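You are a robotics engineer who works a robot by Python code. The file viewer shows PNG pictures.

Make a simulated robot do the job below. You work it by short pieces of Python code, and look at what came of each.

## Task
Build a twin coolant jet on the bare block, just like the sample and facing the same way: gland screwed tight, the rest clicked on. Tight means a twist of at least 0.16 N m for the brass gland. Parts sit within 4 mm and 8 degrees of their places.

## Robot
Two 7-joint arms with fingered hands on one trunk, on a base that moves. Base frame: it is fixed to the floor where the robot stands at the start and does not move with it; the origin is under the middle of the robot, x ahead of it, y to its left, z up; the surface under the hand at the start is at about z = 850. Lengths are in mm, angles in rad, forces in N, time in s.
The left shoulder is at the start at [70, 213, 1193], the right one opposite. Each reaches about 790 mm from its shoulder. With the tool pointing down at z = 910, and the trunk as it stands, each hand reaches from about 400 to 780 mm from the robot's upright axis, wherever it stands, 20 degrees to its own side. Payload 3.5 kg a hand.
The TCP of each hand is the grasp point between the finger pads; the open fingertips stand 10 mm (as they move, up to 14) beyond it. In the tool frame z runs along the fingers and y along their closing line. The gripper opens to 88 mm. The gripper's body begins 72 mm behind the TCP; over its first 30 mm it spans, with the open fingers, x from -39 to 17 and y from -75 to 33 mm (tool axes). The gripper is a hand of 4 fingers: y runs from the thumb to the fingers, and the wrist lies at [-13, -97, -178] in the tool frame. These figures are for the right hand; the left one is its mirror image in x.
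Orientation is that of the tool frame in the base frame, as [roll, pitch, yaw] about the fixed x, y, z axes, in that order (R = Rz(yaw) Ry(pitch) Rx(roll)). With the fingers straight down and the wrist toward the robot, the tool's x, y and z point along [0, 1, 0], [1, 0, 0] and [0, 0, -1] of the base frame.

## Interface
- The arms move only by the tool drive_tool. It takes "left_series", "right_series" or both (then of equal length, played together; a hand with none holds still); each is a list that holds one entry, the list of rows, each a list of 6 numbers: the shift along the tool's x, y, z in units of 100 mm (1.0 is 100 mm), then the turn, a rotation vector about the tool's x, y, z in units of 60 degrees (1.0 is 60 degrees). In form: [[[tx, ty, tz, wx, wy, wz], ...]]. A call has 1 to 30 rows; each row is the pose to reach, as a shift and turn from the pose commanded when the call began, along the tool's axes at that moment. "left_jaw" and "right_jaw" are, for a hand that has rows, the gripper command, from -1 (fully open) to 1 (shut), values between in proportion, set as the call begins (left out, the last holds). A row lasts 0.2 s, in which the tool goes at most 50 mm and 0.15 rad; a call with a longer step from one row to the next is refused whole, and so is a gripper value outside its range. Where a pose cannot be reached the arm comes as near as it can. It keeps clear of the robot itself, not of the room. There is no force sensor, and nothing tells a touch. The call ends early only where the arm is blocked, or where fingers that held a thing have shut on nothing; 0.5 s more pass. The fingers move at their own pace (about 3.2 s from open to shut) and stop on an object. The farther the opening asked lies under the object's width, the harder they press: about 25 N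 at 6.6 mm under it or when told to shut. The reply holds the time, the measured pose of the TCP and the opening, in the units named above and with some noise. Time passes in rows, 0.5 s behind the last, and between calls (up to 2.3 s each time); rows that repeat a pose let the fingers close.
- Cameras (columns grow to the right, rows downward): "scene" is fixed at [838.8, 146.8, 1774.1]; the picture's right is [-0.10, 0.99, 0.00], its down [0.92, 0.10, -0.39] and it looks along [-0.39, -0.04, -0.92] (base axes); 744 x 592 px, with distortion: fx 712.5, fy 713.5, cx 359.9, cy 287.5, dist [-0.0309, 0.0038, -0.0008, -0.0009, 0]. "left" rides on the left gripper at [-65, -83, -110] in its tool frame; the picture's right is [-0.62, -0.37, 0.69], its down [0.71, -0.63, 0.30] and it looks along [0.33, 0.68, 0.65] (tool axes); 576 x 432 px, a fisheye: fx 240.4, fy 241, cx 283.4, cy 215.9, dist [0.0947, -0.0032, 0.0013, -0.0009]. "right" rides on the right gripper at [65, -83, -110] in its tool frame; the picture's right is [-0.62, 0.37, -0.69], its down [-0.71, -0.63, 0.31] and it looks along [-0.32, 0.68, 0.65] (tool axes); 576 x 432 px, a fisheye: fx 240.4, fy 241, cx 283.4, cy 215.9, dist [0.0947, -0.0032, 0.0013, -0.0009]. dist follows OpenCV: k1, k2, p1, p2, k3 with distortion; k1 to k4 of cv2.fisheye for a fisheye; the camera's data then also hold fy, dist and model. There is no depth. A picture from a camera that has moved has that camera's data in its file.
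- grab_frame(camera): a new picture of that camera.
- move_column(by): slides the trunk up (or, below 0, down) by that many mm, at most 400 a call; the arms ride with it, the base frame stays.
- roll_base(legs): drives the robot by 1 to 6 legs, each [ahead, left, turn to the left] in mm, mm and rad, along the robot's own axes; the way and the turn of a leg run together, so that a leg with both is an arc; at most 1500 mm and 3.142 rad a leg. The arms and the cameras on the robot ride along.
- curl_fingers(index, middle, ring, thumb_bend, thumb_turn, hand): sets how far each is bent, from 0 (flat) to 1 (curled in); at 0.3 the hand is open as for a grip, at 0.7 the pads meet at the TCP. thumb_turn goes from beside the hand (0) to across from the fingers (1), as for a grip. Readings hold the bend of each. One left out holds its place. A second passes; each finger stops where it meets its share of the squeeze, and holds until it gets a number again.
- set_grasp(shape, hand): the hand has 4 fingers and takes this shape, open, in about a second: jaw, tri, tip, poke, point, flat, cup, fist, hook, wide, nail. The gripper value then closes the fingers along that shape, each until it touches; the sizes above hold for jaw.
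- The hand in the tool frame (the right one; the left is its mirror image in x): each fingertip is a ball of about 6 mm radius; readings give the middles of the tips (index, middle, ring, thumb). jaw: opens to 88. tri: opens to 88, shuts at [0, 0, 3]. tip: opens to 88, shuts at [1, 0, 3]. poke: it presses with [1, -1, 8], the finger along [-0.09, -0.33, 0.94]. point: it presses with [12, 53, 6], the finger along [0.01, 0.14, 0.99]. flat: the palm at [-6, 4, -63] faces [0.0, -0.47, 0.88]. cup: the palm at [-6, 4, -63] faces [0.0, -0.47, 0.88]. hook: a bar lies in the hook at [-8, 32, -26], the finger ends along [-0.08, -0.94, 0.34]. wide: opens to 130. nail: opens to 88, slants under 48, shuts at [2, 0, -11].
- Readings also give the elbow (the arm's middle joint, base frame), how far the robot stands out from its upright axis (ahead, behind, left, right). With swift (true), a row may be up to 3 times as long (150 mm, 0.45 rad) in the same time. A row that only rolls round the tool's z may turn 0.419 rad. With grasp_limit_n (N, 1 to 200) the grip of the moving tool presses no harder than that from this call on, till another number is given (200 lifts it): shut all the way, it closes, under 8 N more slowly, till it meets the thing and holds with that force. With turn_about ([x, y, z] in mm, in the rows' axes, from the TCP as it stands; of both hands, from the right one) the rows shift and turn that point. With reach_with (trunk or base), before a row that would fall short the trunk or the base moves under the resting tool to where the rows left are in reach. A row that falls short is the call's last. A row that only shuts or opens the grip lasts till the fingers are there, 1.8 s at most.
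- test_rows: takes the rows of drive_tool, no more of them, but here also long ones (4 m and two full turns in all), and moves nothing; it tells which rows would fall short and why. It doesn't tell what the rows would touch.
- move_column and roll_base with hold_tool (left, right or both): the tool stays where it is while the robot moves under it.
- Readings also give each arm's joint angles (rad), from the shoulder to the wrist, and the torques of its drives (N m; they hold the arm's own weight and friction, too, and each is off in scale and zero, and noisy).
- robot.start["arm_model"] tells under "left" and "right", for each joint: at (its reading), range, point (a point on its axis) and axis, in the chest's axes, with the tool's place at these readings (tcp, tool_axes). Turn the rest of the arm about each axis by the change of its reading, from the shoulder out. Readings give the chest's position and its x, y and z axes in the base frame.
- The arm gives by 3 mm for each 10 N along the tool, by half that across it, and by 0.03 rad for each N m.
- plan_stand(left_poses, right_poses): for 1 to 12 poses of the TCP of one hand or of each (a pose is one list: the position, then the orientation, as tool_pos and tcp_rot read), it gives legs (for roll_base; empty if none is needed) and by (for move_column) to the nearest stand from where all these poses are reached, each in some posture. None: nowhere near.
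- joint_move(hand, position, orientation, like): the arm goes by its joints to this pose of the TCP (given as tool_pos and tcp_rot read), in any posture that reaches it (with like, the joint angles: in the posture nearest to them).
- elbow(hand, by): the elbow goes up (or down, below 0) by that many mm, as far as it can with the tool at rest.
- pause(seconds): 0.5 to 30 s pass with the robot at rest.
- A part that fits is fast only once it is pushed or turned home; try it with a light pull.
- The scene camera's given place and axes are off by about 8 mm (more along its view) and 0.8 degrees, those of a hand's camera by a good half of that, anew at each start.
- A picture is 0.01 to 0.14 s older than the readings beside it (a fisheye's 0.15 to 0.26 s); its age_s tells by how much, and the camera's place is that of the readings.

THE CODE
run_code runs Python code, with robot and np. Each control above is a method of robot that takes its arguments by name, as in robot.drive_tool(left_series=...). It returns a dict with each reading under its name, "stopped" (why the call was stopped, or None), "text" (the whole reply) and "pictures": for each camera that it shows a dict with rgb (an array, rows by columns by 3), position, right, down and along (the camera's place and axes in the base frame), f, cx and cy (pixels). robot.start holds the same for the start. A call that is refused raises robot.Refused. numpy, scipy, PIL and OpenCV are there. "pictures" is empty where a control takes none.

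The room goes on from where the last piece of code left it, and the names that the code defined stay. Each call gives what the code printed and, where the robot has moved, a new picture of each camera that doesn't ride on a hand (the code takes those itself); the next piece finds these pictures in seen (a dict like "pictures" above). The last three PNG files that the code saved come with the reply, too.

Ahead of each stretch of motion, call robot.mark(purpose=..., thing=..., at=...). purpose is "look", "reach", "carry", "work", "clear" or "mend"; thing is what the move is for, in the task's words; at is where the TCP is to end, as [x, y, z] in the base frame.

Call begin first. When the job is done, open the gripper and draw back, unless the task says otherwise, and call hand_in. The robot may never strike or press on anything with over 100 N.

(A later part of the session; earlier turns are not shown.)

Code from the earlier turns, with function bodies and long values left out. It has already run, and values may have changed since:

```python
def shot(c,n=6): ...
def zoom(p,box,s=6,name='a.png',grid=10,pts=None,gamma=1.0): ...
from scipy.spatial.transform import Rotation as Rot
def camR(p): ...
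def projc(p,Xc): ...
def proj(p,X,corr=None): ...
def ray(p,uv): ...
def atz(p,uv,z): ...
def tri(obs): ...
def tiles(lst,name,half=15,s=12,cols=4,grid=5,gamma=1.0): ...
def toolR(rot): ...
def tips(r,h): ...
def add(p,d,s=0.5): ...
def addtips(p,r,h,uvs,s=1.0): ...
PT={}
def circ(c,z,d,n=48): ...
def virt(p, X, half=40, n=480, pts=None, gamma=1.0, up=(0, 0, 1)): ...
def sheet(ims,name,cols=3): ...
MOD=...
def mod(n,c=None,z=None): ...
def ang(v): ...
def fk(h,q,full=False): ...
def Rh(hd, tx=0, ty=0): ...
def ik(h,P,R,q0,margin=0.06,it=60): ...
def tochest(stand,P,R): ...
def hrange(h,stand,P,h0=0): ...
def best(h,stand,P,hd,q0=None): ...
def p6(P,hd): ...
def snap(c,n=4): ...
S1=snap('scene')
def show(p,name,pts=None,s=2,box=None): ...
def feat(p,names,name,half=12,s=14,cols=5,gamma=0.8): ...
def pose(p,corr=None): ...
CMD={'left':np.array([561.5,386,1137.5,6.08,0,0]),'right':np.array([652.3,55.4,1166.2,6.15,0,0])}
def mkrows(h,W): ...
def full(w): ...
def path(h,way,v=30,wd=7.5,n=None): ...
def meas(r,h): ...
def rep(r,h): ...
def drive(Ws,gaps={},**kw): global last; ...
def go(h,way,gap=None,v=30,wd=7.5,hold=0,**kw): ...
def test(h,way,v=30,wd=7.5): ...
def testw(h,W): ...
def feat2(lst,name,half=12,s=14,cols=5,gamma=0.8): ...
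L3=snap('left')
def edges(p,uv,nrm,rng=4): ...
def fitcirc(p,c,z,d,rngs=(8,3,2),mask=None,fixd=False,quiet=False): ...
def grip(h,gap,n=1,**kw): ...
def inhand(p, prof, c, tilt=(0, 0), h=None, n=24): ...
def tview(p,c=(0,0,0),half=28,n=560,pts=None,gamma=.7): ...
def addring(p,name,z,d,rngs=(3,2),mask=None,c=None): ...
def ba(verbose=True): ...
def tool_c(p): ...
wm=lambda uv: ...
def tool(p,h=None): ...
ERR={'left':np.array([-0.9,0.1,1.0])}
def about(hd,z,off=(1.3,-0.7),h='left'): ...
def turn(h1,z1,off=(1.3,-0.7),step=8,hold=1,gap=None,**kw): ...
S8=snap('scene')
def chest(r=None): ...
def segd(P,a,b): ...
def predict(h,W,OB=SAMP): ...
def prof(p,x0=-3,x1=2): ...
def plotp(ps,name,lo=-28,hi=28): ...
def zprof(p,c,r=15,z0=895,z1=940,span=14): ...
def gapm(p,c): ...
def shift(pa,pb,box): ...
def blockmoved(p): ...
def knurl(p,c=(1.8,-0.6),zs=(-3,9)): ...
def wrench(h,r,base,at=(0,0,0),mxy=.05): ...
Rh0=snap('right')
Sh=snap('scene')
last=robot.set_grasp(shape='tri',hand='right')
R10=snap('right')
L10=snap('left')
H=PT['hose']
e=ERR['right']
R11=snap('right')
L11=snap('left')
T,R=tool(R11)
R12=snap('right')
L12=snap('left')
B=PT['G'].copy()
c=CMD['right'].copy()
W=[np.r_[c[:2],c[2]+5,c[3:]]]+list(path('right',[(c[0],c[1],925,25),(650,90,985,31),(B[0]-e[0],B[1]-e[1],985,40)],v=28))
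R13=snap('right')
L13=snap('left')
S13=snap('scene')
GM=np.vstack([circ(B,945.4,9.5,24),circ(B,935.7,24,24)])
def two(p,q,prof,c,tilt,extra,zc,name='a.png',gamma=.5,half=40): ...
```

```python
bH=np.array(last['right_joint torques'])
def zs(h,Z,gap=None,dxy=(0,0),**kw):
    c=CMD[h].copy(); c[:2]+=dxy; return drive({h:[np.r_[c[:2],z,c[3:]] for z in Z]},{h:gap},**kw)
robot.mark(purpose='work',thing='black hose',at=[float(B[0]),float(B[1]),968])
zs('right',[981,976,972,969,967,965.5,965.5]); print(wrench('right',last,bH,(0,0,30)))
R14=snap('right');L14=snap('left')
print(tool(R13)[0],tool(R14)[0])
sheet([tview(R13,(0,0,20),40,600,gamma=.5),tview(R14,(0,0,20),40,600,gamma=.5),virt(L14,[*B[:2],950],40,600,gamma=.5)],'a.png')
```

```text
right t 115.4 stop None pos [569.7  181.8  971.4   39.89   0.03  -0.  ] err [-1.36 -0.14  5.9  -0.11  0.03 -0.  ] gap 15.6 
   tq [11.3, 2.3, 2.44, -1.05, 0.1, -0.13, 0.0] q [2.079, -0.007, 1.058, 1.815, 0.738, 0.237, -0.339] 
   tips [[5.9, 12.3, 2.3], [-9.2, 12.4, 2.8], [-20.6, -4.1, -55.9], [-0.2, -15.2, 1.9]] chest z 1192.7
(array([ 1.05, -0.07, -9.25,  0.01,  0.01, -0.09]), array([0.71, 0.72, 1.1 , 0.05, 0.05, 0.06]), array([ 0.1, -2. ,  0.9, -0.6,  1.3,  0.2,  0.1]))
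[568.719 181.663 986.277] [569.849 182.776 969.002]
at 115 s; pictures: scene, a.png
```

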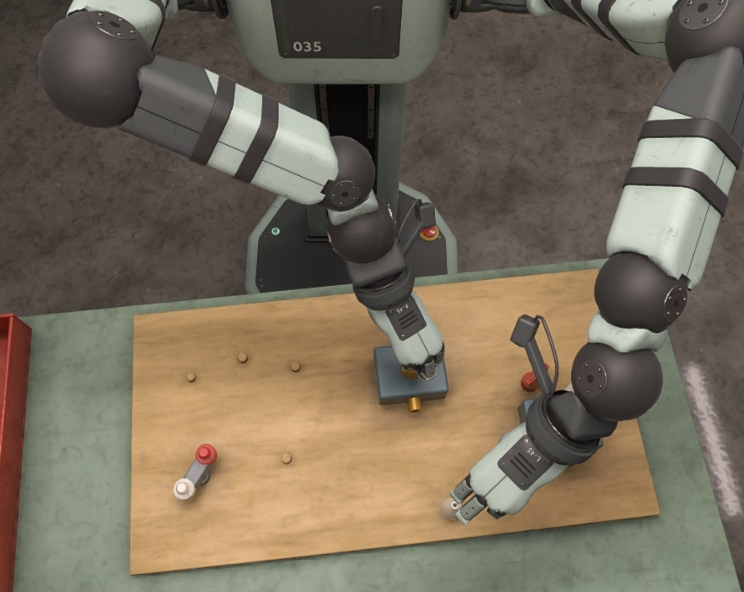

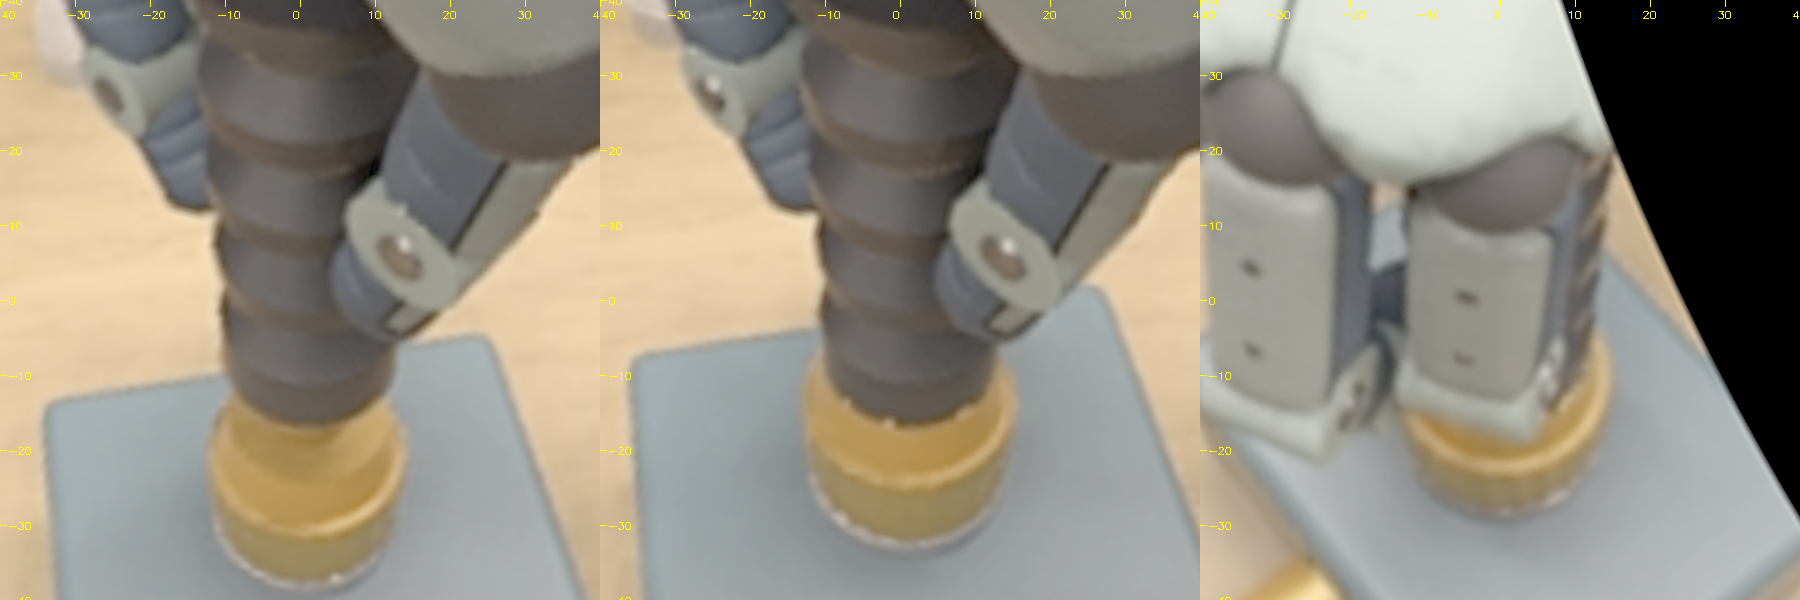

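```python
zs('right',[963.5,961.5,961.5]); print(wrench('right',last,bH,(0,0,30)))
R15=snap('right'); print(tool(R15)[0])
zs('right',[965,968,970.5,970.5]); print(wrench('right',last,bH,(0,0,30)))
R16=snap('right'); print(tool(R16)[0])
sheet([tview(p,(0,0,35),25,600,gamma=.5) for p in(R14,R15,R16)],'a.png')
```

```text
right t 116.3 stop None pos [569.8  182.   970.9   39.83  -0.32  -0.  ] err [-1.26  0.06  9.4  -0.17 -0.32 -0.  ] gap 15.8 
   tq [7.96, 0.79, 1.05, 0.4, 0.32, -0.93, 0.0] q [2.075, -0.009, 1.056, 1.813, 0.737, 0.244, -0.337] 
   tips [[5.9, 12.3, 2.3], [-9.2, 12.4, 2.8], [-20.6, -4.1, -55.9], [-0.8, -14.5, 2.1]] chest z 1192.5
(array([  0.3 ,   0.67, -16.9 ,   0.01,   0.01,  -0.1 ]), array([0.71, 0.73, 1.1 , 0.05, 0.05, 0.06]), array([ 0.6, -1.9,  0.3, -0.2,  0.8,  0.2,  0.1]))
[569.736 181.132 968.07 ]
right t 117.2 stop None pos [569.5  181.7  971.9   40.     0.15  -0.06] err [-1.56 -0.24  1.4   0.    0.15 -0.06] gap 15.7 
   tq [15.21, 3.39, 5.11, -1.76, 0.04, 0.28, 0.02] q [2.084, -0.005, 1.059, 1.822, 0.742, 0.234, -0.332] 
   tips [[5.9, 12.3, 2.3], [-9.2, 12.4, 2.8], [-20.6, -4.1, -55.9], [-0.8, -14.5, 2.1]] chest z 1192.5
(array([-1.52, -2.97,  2.48,  0.01, -0.  , -0.09]), array([0.71, 0.72, 1.1 , 0.05, 0.05, 0.06]), array([-0. , -0.8,  0.4, -0.8,  0.5, -0.4, -0. ]))
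[567.885 182.059 970.336]
at 117 s; pictures: scene, a.png
```

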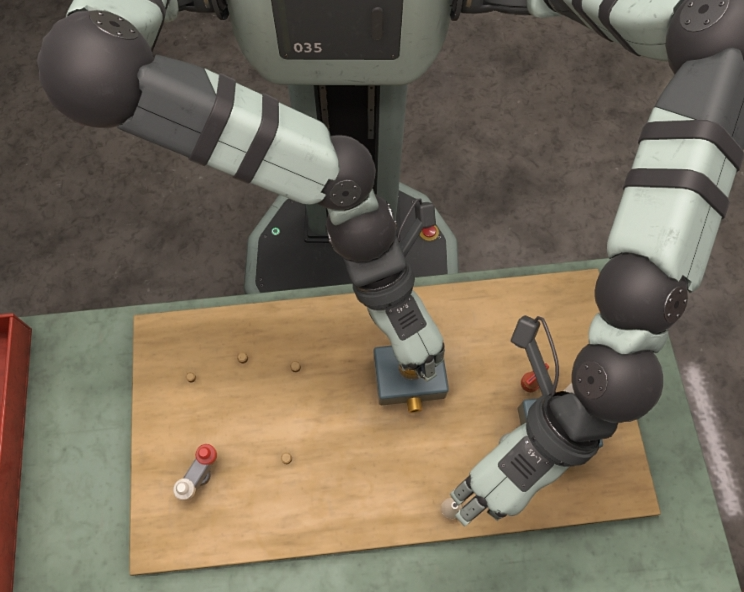

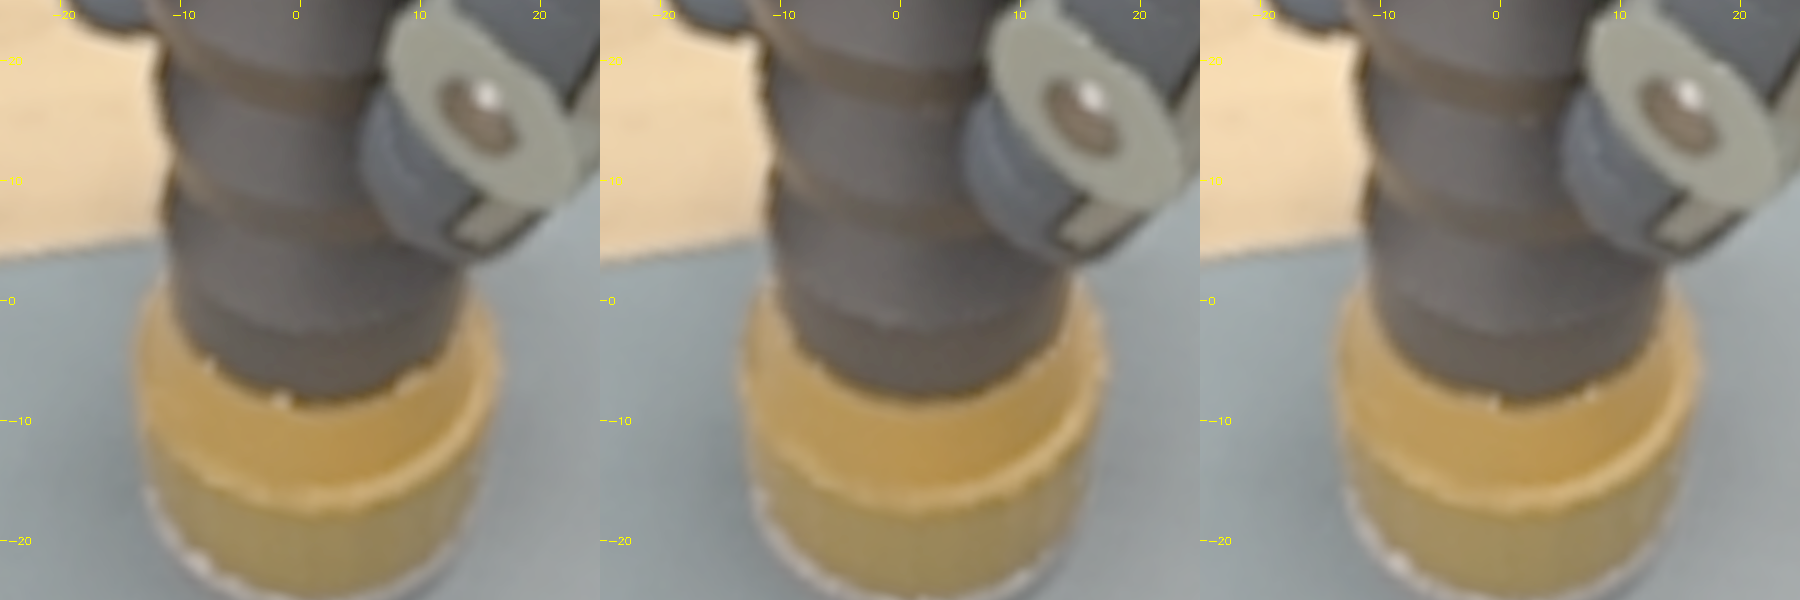

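```python
zs('right',[972.2,972.2]); print(wrench('right',last,bH,(0,0,30)))
R17=snap('right'); print(tool(R17)[0])
sheet([tview(p,(0,0,35),25,600,gamma=.5) for p in(R16,R17)],'a.png',2)
yc=(PT['yr']+PT['yw'])/2
sheet([virt(p,[*yc[:2],888],45,600,gamma=.6) for p in(L10,L3,R10,R11,R13,S13)],'b.png')
```

```text
right t 117.7 stop None pos [571.1  180.8  971.3   40.     0.26  -0.06] err [ 0.04 -1.14 -0.9   0.    0.26 -0.06] gap 15.7 
   tq [16.62, 3.46, 6.11, -2.85, -0.36, 0.95, 0.0] q [2.086, -0.007, 1.059, 1.82, 0.742, 0.23, -0.333] 
   tips [[5.9, 12.3, 2.3], [-9.2, 12.4, 2.8], [-20.6, -4.1, -55.9], [-0.8, -14.5, 2.1]] chest z 1192.6
(array([ 0.11, -1.15,  4.62,  0.  , -0.01,  0.01]), array([0.7 , 0.72, 1.1 , 0.05, 0.05, 0.06]), array([-0.3, -0.1,  0.3, -1. ,  0.2, -0.7, -0.1]))
[567.96  182.065 970.614]
at 118 s; pictures: scene, a.png, b.png
```

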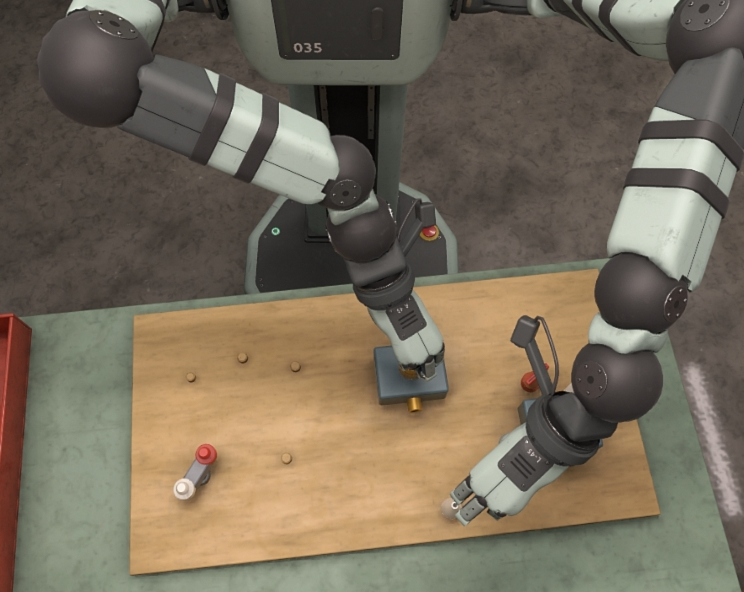

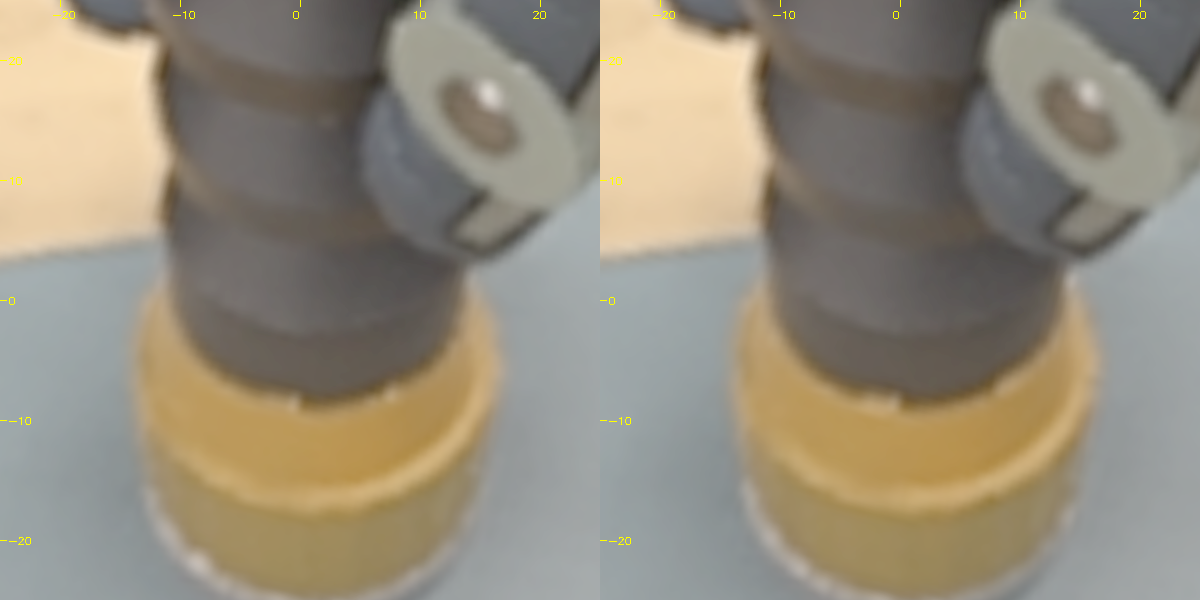

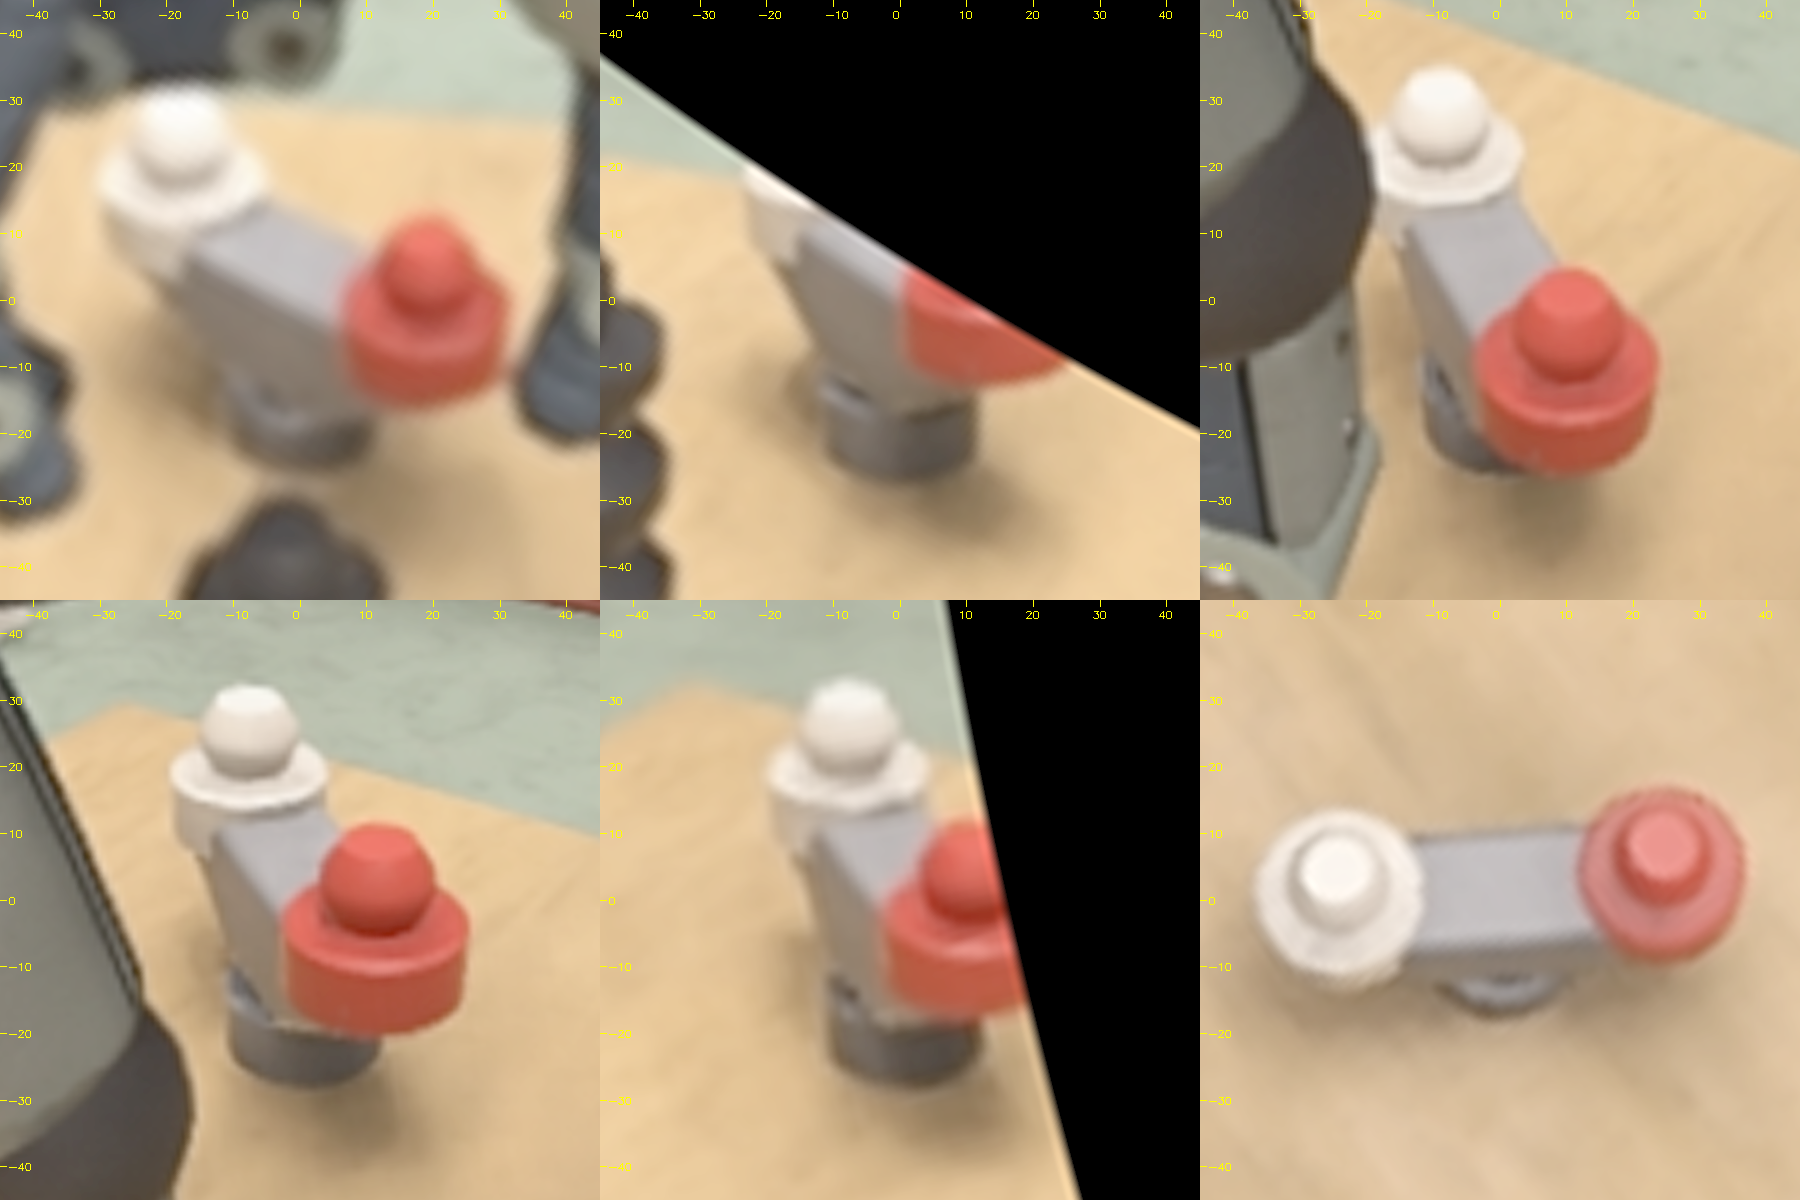

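```python
TL=np.array(last['left_tool_pos'])
Ti=np.array(R10['r']['right_tool_pos'])
sheet([virt(R17,TL+[0,0,25],60,600,gamma=.5,pts=tips(last,'left')),virt(R13,TL+[0,0,25],60,600,gamma=.5,pts=tips(last,'left')),virt(L10,Ti+[0,0,25],60,600,gamma=.5,pts=tips(R10['r'],'right')),virt(L12,np.array(R12['r']['right_tool_pos'])+[0,0,25],60,600,gamma=.5,pts=tips(R12['r'],'right')),virt(S1,np.array(S1['r']['left_tool_pos'])+[0,0,25],60,600,gamma=.5,pts=tips(S1['r'],'left')),virt(S8,np.array(S8['r']['left_tool_pos'])+[0,0,25],60,600,gamma=.5,pts=tips(S8['r'],'left'))],'b.png')
show(R17,'a.png')
```

```text
at 118 s; pictures: b.png, a.png
```

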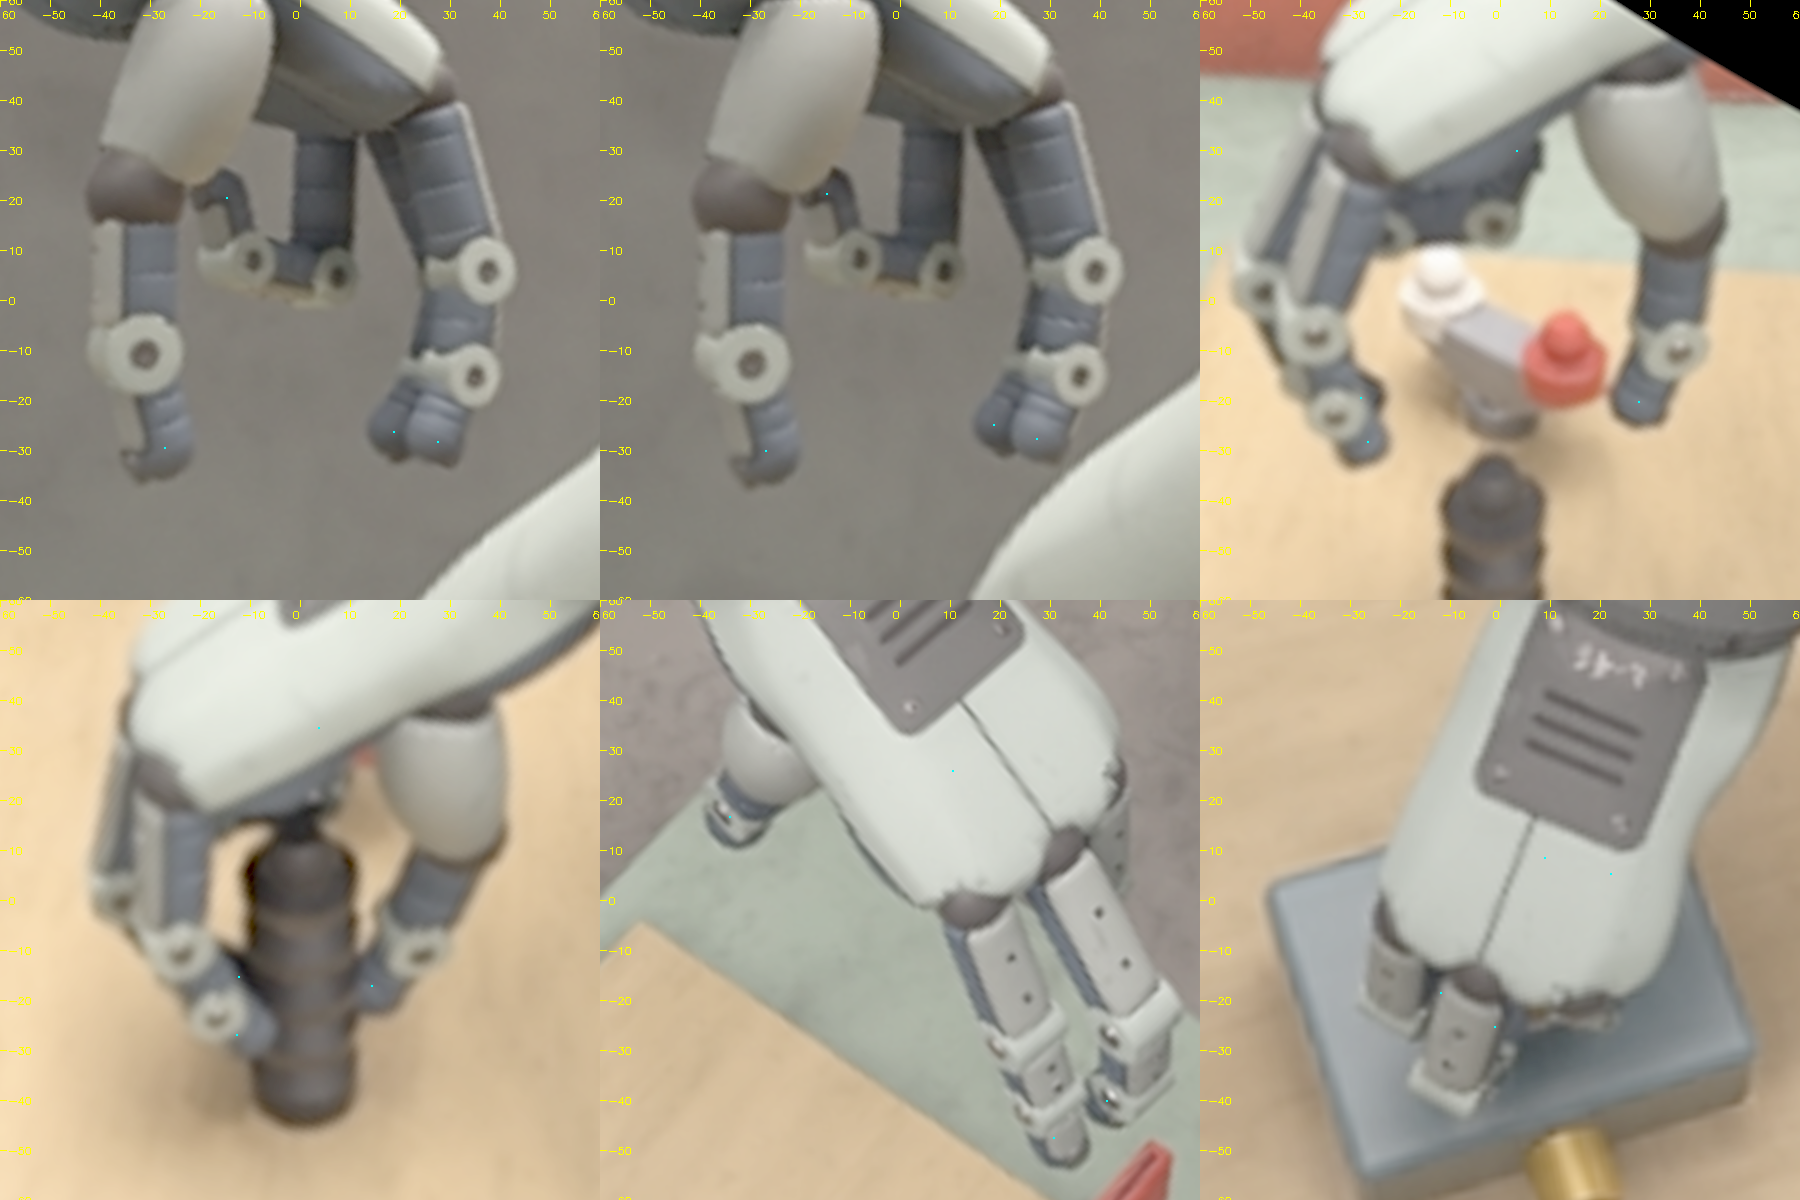

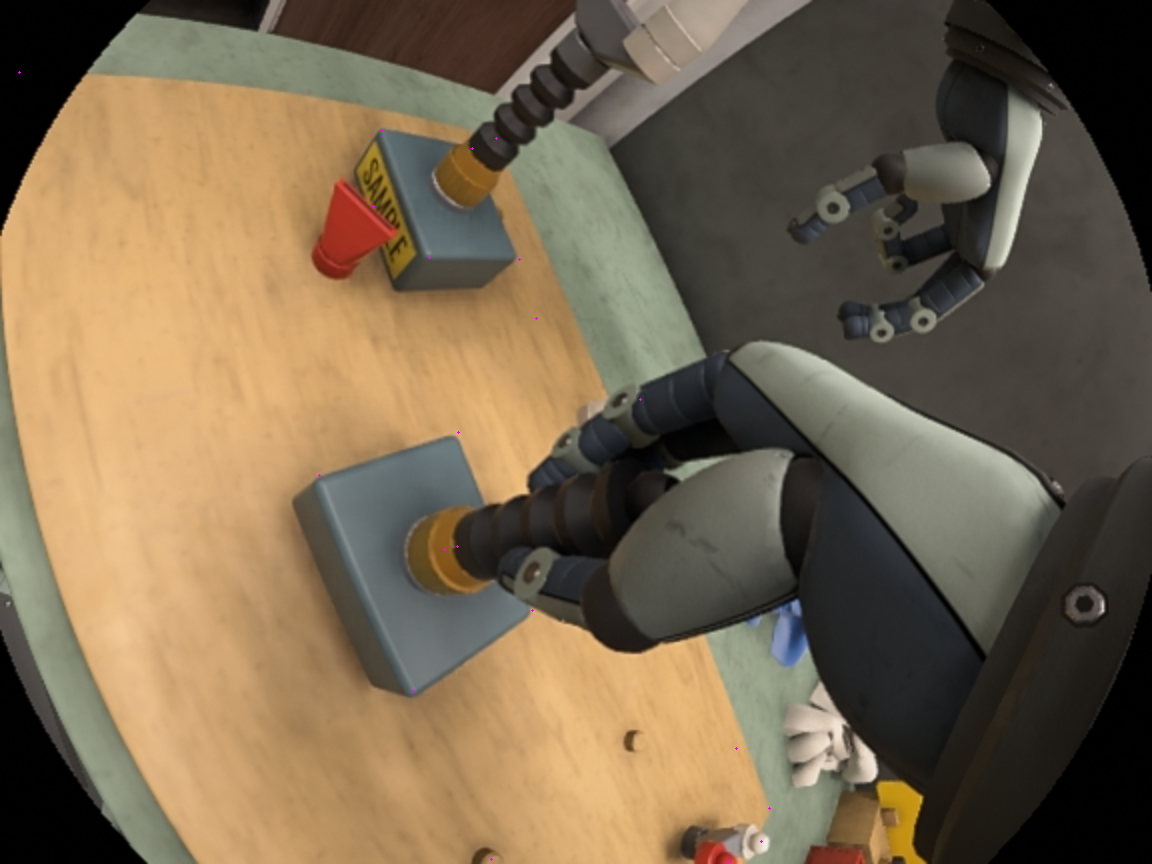

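```python
yh=ang(PT['yr']-PT['yw'])-90; print(yc,yh)
testw('right',[(571,182,1030,40),(yc[0],yc[1],925,yh),(yc[0],yc[1],890,yh),(yc[0],yc[1],925,yh),(600,130,1050,25),(571,181,1050,12.5),(571,181,1020,12.5)])
robot.mark(purpose='clear',thing='black hose',at=[575,176,1030])
c=CMD['right'].copy()
zs('right',[969.5,969.5],gap=46)
if last['right_finger_gap']<36: grip('right',46,1)
robot.mark(purpose='reach',thing='Y piece',at=[float(yc[0]),float(yc[1]),891])
go('right',[(c[0]+1,c[1]-1.5,1018,40),(605,128,1034,46),(715,-50,965,64),(yc[0]-e[0],yc[1]-e[1],926,yh)],v=36,hold=2)
R18=snap('right');L18=snap('left');S18=snap('scene')
PT['H']=np.r_[B[:2],1012.8]
feat2([(R18,'yr'),(R18,'yw'),(L18,'H'),(S18,'H')],'c.png',half=20,s=10,cols=4)
def ymod(T,R,c,rv=(0,0,0)):
    Q=np.vstack([circ((0,0),0,24,24),circ((0,0),-10,24,24)]+[circ((x,0),z,d,24) for x in(-24,24) for z,d in((-37,24),(-47,9.5))])
    return T+(Q@Rot.from_rotvec(np.radians(rv)).as_matrix().T+c)@R.T
YM=ymod(np.r_[yc[:2],863.5],Rh(yh),np.zeros(3))
sheet([virt(R18,[*yc[:2],900],50,800,gamma=.6,pts=YM),virt(L18,[*yc[:2],900],50,800,gamma=.6,pts=YM)],'a.png',2)
print(tool(R18)[0])
```

```text
[729.1   -70.432 910.246] 67.43800695478072
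every row is in reach
right fingertips at the last pose, as now bent (base frame): [[581.0, 188.0, 1018.0], [585.0, 174.0, 1018.0], [571.0, 158.0, 1077.0], [555.0, 175.0, 1019.0]]
right t 119.3 stop None pos [569.9  180.6  971.1   40.     0.15  -0.06] err [-1.16 -1.34  1.6   0.    0.15 -0.06] gap 45.6 
   tq [14.35, 3.07, 5.39, -2.0, -0.36, 0.52, 0.01] q [2.082, -0.007, 1.056, 1.82, 0.738, 0.234, -0.335] 
   tips [[6.3, 29.2, 3.2], [-6.9, 28.8, 3.3], [-21.6, -5.2, -47.0], [0.6, -29.5, 1.8]] chest z 1192.5
right t 122.9 stop None pos [728.3  -71.7  928.1   67.28   0.03   0.23] err [-1.1  -2.39  2.1  -0.16  0.03  0.23] gap 45.8 
   tq [17.27, -1.36, 5.66, -2.33, -0.9, 0.01, 0.03] q [1.911, 0.583, 0.731, 1.356, 0.271, -0.494, -1.541] 
   tips [[6.3, 29.2, 3.2], [-6.9, 28.8, 3.3], [-20.6, -6.1, -46.3], [0.6, -29.5, 1.8]] chest z 1192.7
[('right', 'yr', (230.0, 240.9)), ('right', 'yw', (279.9, 288.3)), ('left', 'H', (565.7, 152.0)), ('scene', 'H', (416.2, 340.1))]
[727.914 -71.064 926.945]
at 123 s; pictures: scene, c.png, a.png
```

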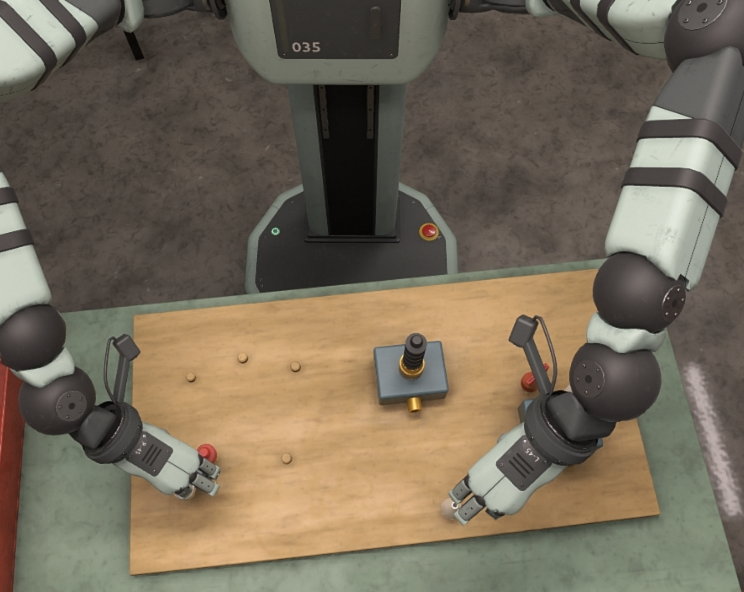

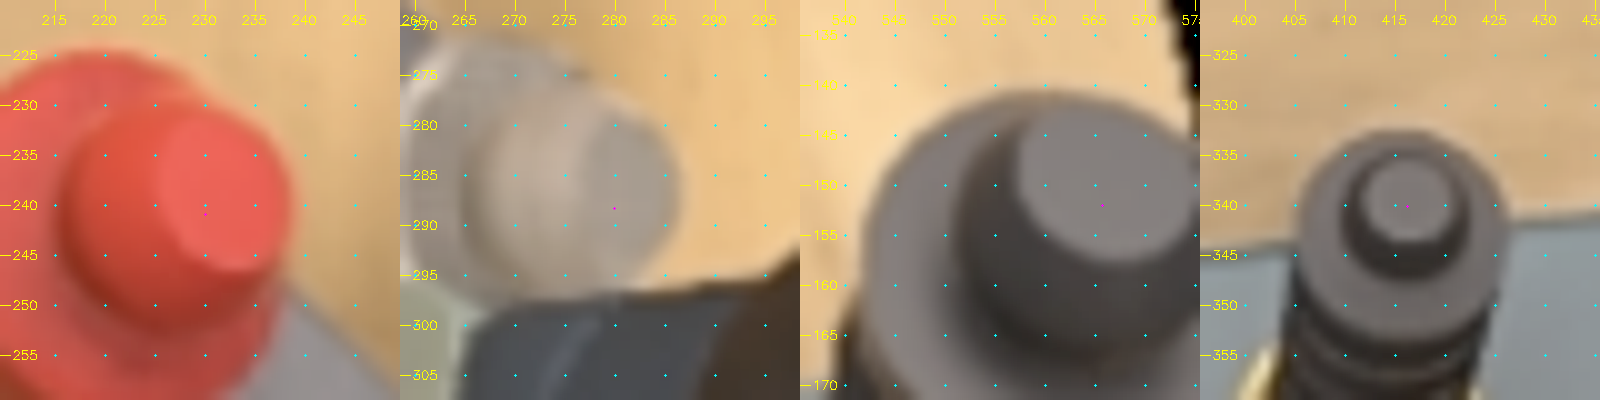

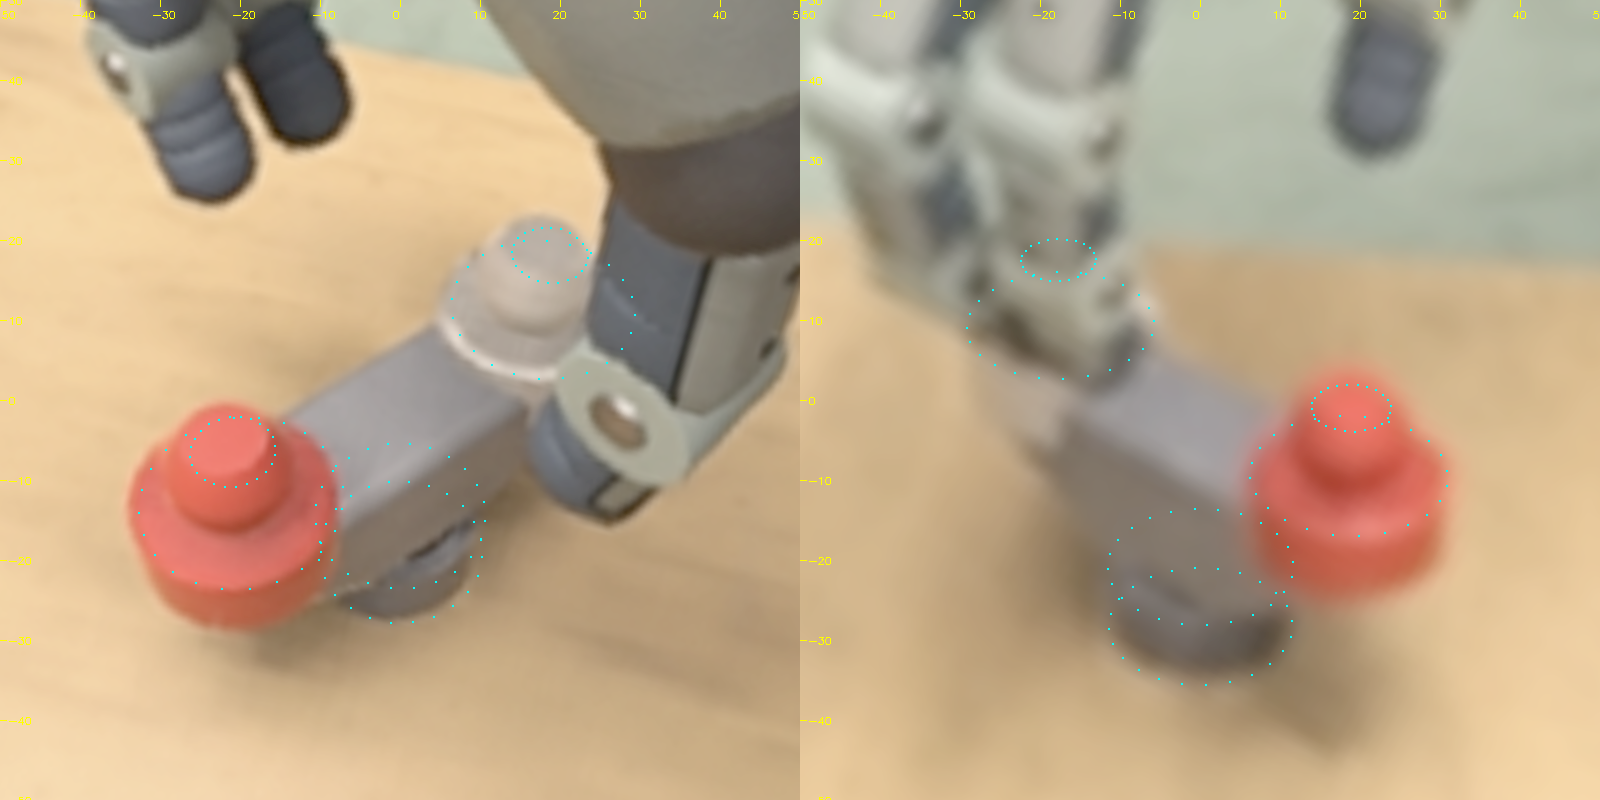

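```python
add(R18,dict(yr=(231.7,238.3),yw=(281.6,286.2)));add(L18,dict(H=(566,149.6),wh=(367.8,266.9)));add(S18,dict(H=(416.3,339.6)))
ba(['G','H','yr','yw'])
yc=(PT['yr']+PT['yw'])/2; yh=ang(PT['yr']-PT['yw'])-90
T,R=tool_c(R18); print(yh,T,R.T@(yc-T),R.T@(PT['yr']-T),R.T@(PT['yw']-T))
e2=T-CMD['right'][:3]
tg=np.r_[yc[:2],yc[2]-19.5]-e2
go('right',[(*tg[:2],910,yh),(*tg,yh)],gap=34,v=13,hold=2)
R19=snap('right')
grip('right',0,2,grasp_limit_n=22)
R20=snap('right');L20=snap('left');S20=snap('scene')
sheet([tview(R19,(0,0,0),45,600,gamma=.6,pts=ymod(*tool(R19),(0,0,27.5))),tview(R20,(0,0,0),45,600,gamma=.6,pts=ymod(*tool(R20),(0,0,27.5))),virt(L20,[*yc[:2],895],50,600,gamma=.6,pts=YM)],'a.png')
```

```text
scene [ 5.018  0.097 -9.07   8.507 -9.702 -6.034] [2.3 2.4 1.2 2.9 2.7 1.7]
left [  2.733   0.535  -2.099  -4.008   3.198 -10.279] [0.5 0.5 0.6 2.1 1.9 1.8]
right [ 1.285  0.515  8.882 -0.676  2.659  5.003] [0.6 0.5 0.7 2.  2.2 1.8]
  picture shift (base) left [-0.24  0.06 -0.12] [0.4 0.4 0.2]
  picture shift (base) right [-0.01  0.34 -0.07] [1.  0.1 0.3]
  picture shift (base) right [-0.15 -0.36 -0.29] [-0.5  0.4 -0.2]
  picture shift (base) left [-0.07  0.32 -0.06] [0.7 0.2 0.3]
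washer d, bias [30.806  0.213]
G [570.6 180.8 945.8] [0.6 0.5 1.5] [(0.2, -0.0), (-0.0, 0.3), (-0.0, -0.1)]
H [ 570.6  180.8 1014.8] [0.7 0.6 1.6] [(0.0, -0.0), (-0.0, 0.0)]
yr [706.4 -60.6 911.3] [0.6 0.5 0.9] [(0.4, -0.1), (-0.5, -0.3), (0.8, 0.1), (-0.3, -0.1), (-0.1, 0.1), (-0.1, 0.1)]
yw [750.9 -79.  911.5] [0.7 0.6 0.9] [(0.3, 0.0), (-0.2, 0.2), (0.4, -0.2), (-0.2, 0.1), (0.2, 0.1), (-0.1, 0.1)]
67.43270186303016 [727.736 -71.493 926.603] [-0.218  1.925 15.211] [23.865  1.884 15.305] [-24.301   1.967  15.116]
right t 124.2 stop None pos [727.9  -68.2  893.1   67.28   0.03   0.23] err [-2.42 -0.59  1.81 -0.16  0.03  0.23] gap 32.0 
   tq [18.17, -0.88, 5.08, -2.32, -0.87, -0.09, 0.0] q [1.824, 0.555, 0.726, 1.307, 0.216, -0.468, -1.553] 
   tips [[7.1, 22.8, 3.6], [-8.0, 22.6, 3.6], [-20.6, -6.1, -46.3], [0.3, -23.0, 3.1]] chest z 1192.7
right t 125.9 stop None pos [727.8  -68.4  893.    67.28   0.03   0.23] err [-2.52 -0.79  1.71 -0.16  0.03  0.23] gap 10.4 
   tq [18.27, -0.72, 5.37, -2.13, -0.91, -0.05, 0.02] q [1.824, 0.557, 0.726, 1.307, 0.216, -0.468, -1.553] 
   tips [[7.4, 11.4, 3.8], [-5.8, 12.3, 3.1], [-20.9, -6.3, -49.9], [-0.2, -13.6, 2.4]] chest z 1192.7
at 126 s; pictures: scene, a.png
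```

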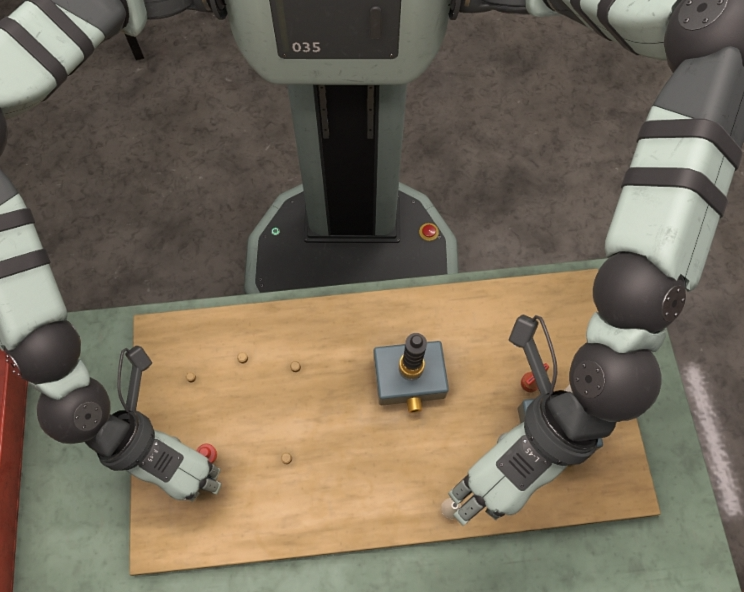

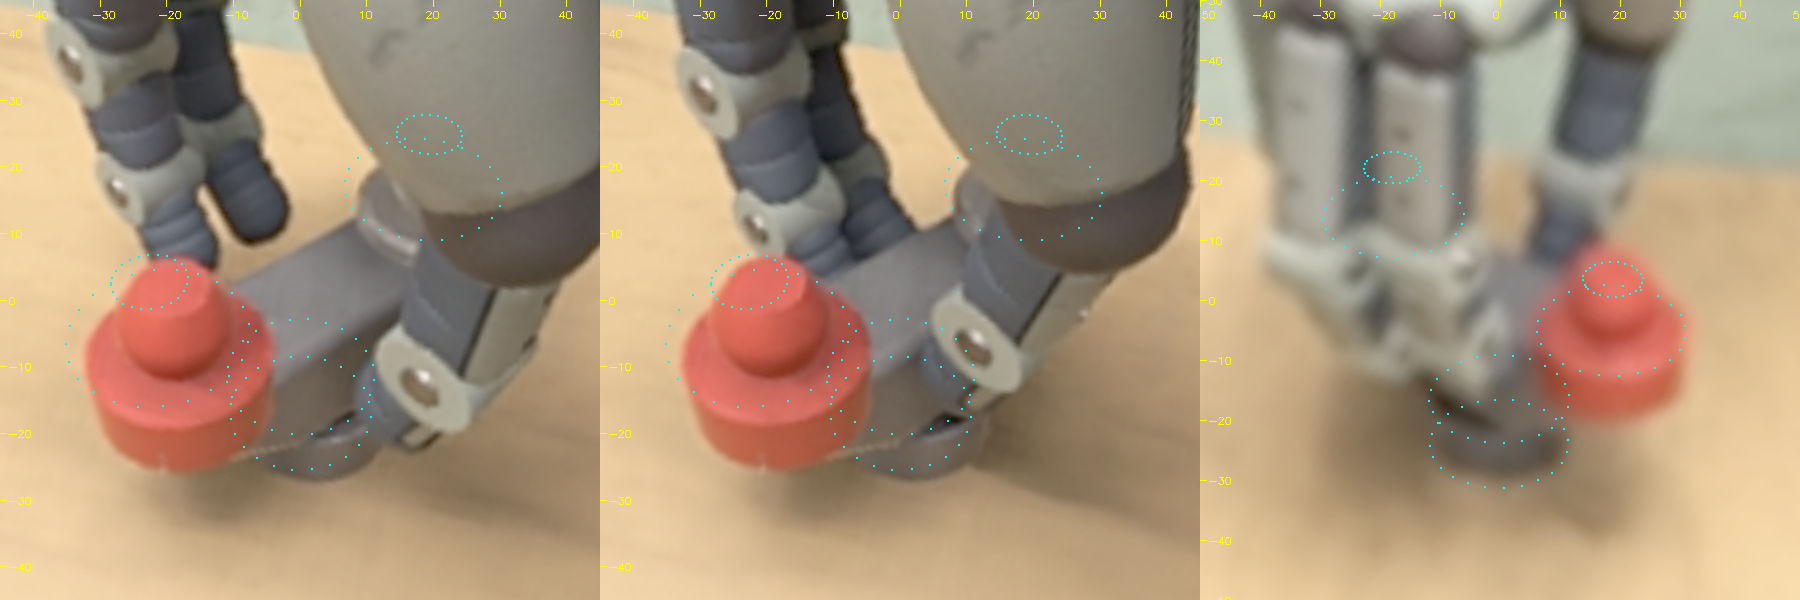

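```python
B=PT['H'].copy(); c=CMD['right'].copy(); e=np.array([-1.3,-0.4,1.4])
robot.mark(purpose='carry',thing='Y piece',at=[float(B[0]),float(B[1]),1032])
tg=B-Rh(12.5)@np.array([-0.8,-1,0])-e
W=[np.r_[c[:2],c[2]+4,c[3:]]]+list(path('right',[(c[0],c[1],920,yh),(660,50,1035,35),(*tg[:2],1049.5,12.5)],v=34))
drive({'right':W+[W[-1]]*2})
R21=snap('right');L21=snap('left');S21=snap('scene')
HM=np.vstack([circ(B,936.5+z,d,24) for z,d in MOD['hose'][-2:]]+[circ(B,908,30.8,24)])
P=np.vstack([ymod(*tool(R21),(-0.8,-1,28)),HM])
sheet([virt(a,[*B[:2],1030],50,750,gamma=.55,pts=pp) for pp in(None,P) for a in(R21,S21)],'a.png',2)
show(R21,'b.png'); print(tool(R21)[0])
```

```text
right t 130.1 stop None pos [ 573.    180.9  1050.9    12.84    0.26   -0.34] err [ 0.28 -1.28  1.4   0.34  0.26 -0.34] gap 10.7 
   tq [13.55, 4.88, 4.47, -3.06, 0.1, 0.41, 0.0] q [2.272, -0.148, 1.204, 1.703, 1.127, 0.009, 0.176] 
   tips [[11.6, 8.6, 2.1], [-6.9, 10.9, 2.7], [-20.7, -4.1, -55.8], [-0.7, -16.5, 2.1]] chest z 1193.4
[ 572.056  180.313 1050.404]
at 130 s; pictures: scene, a.png, b.png
```

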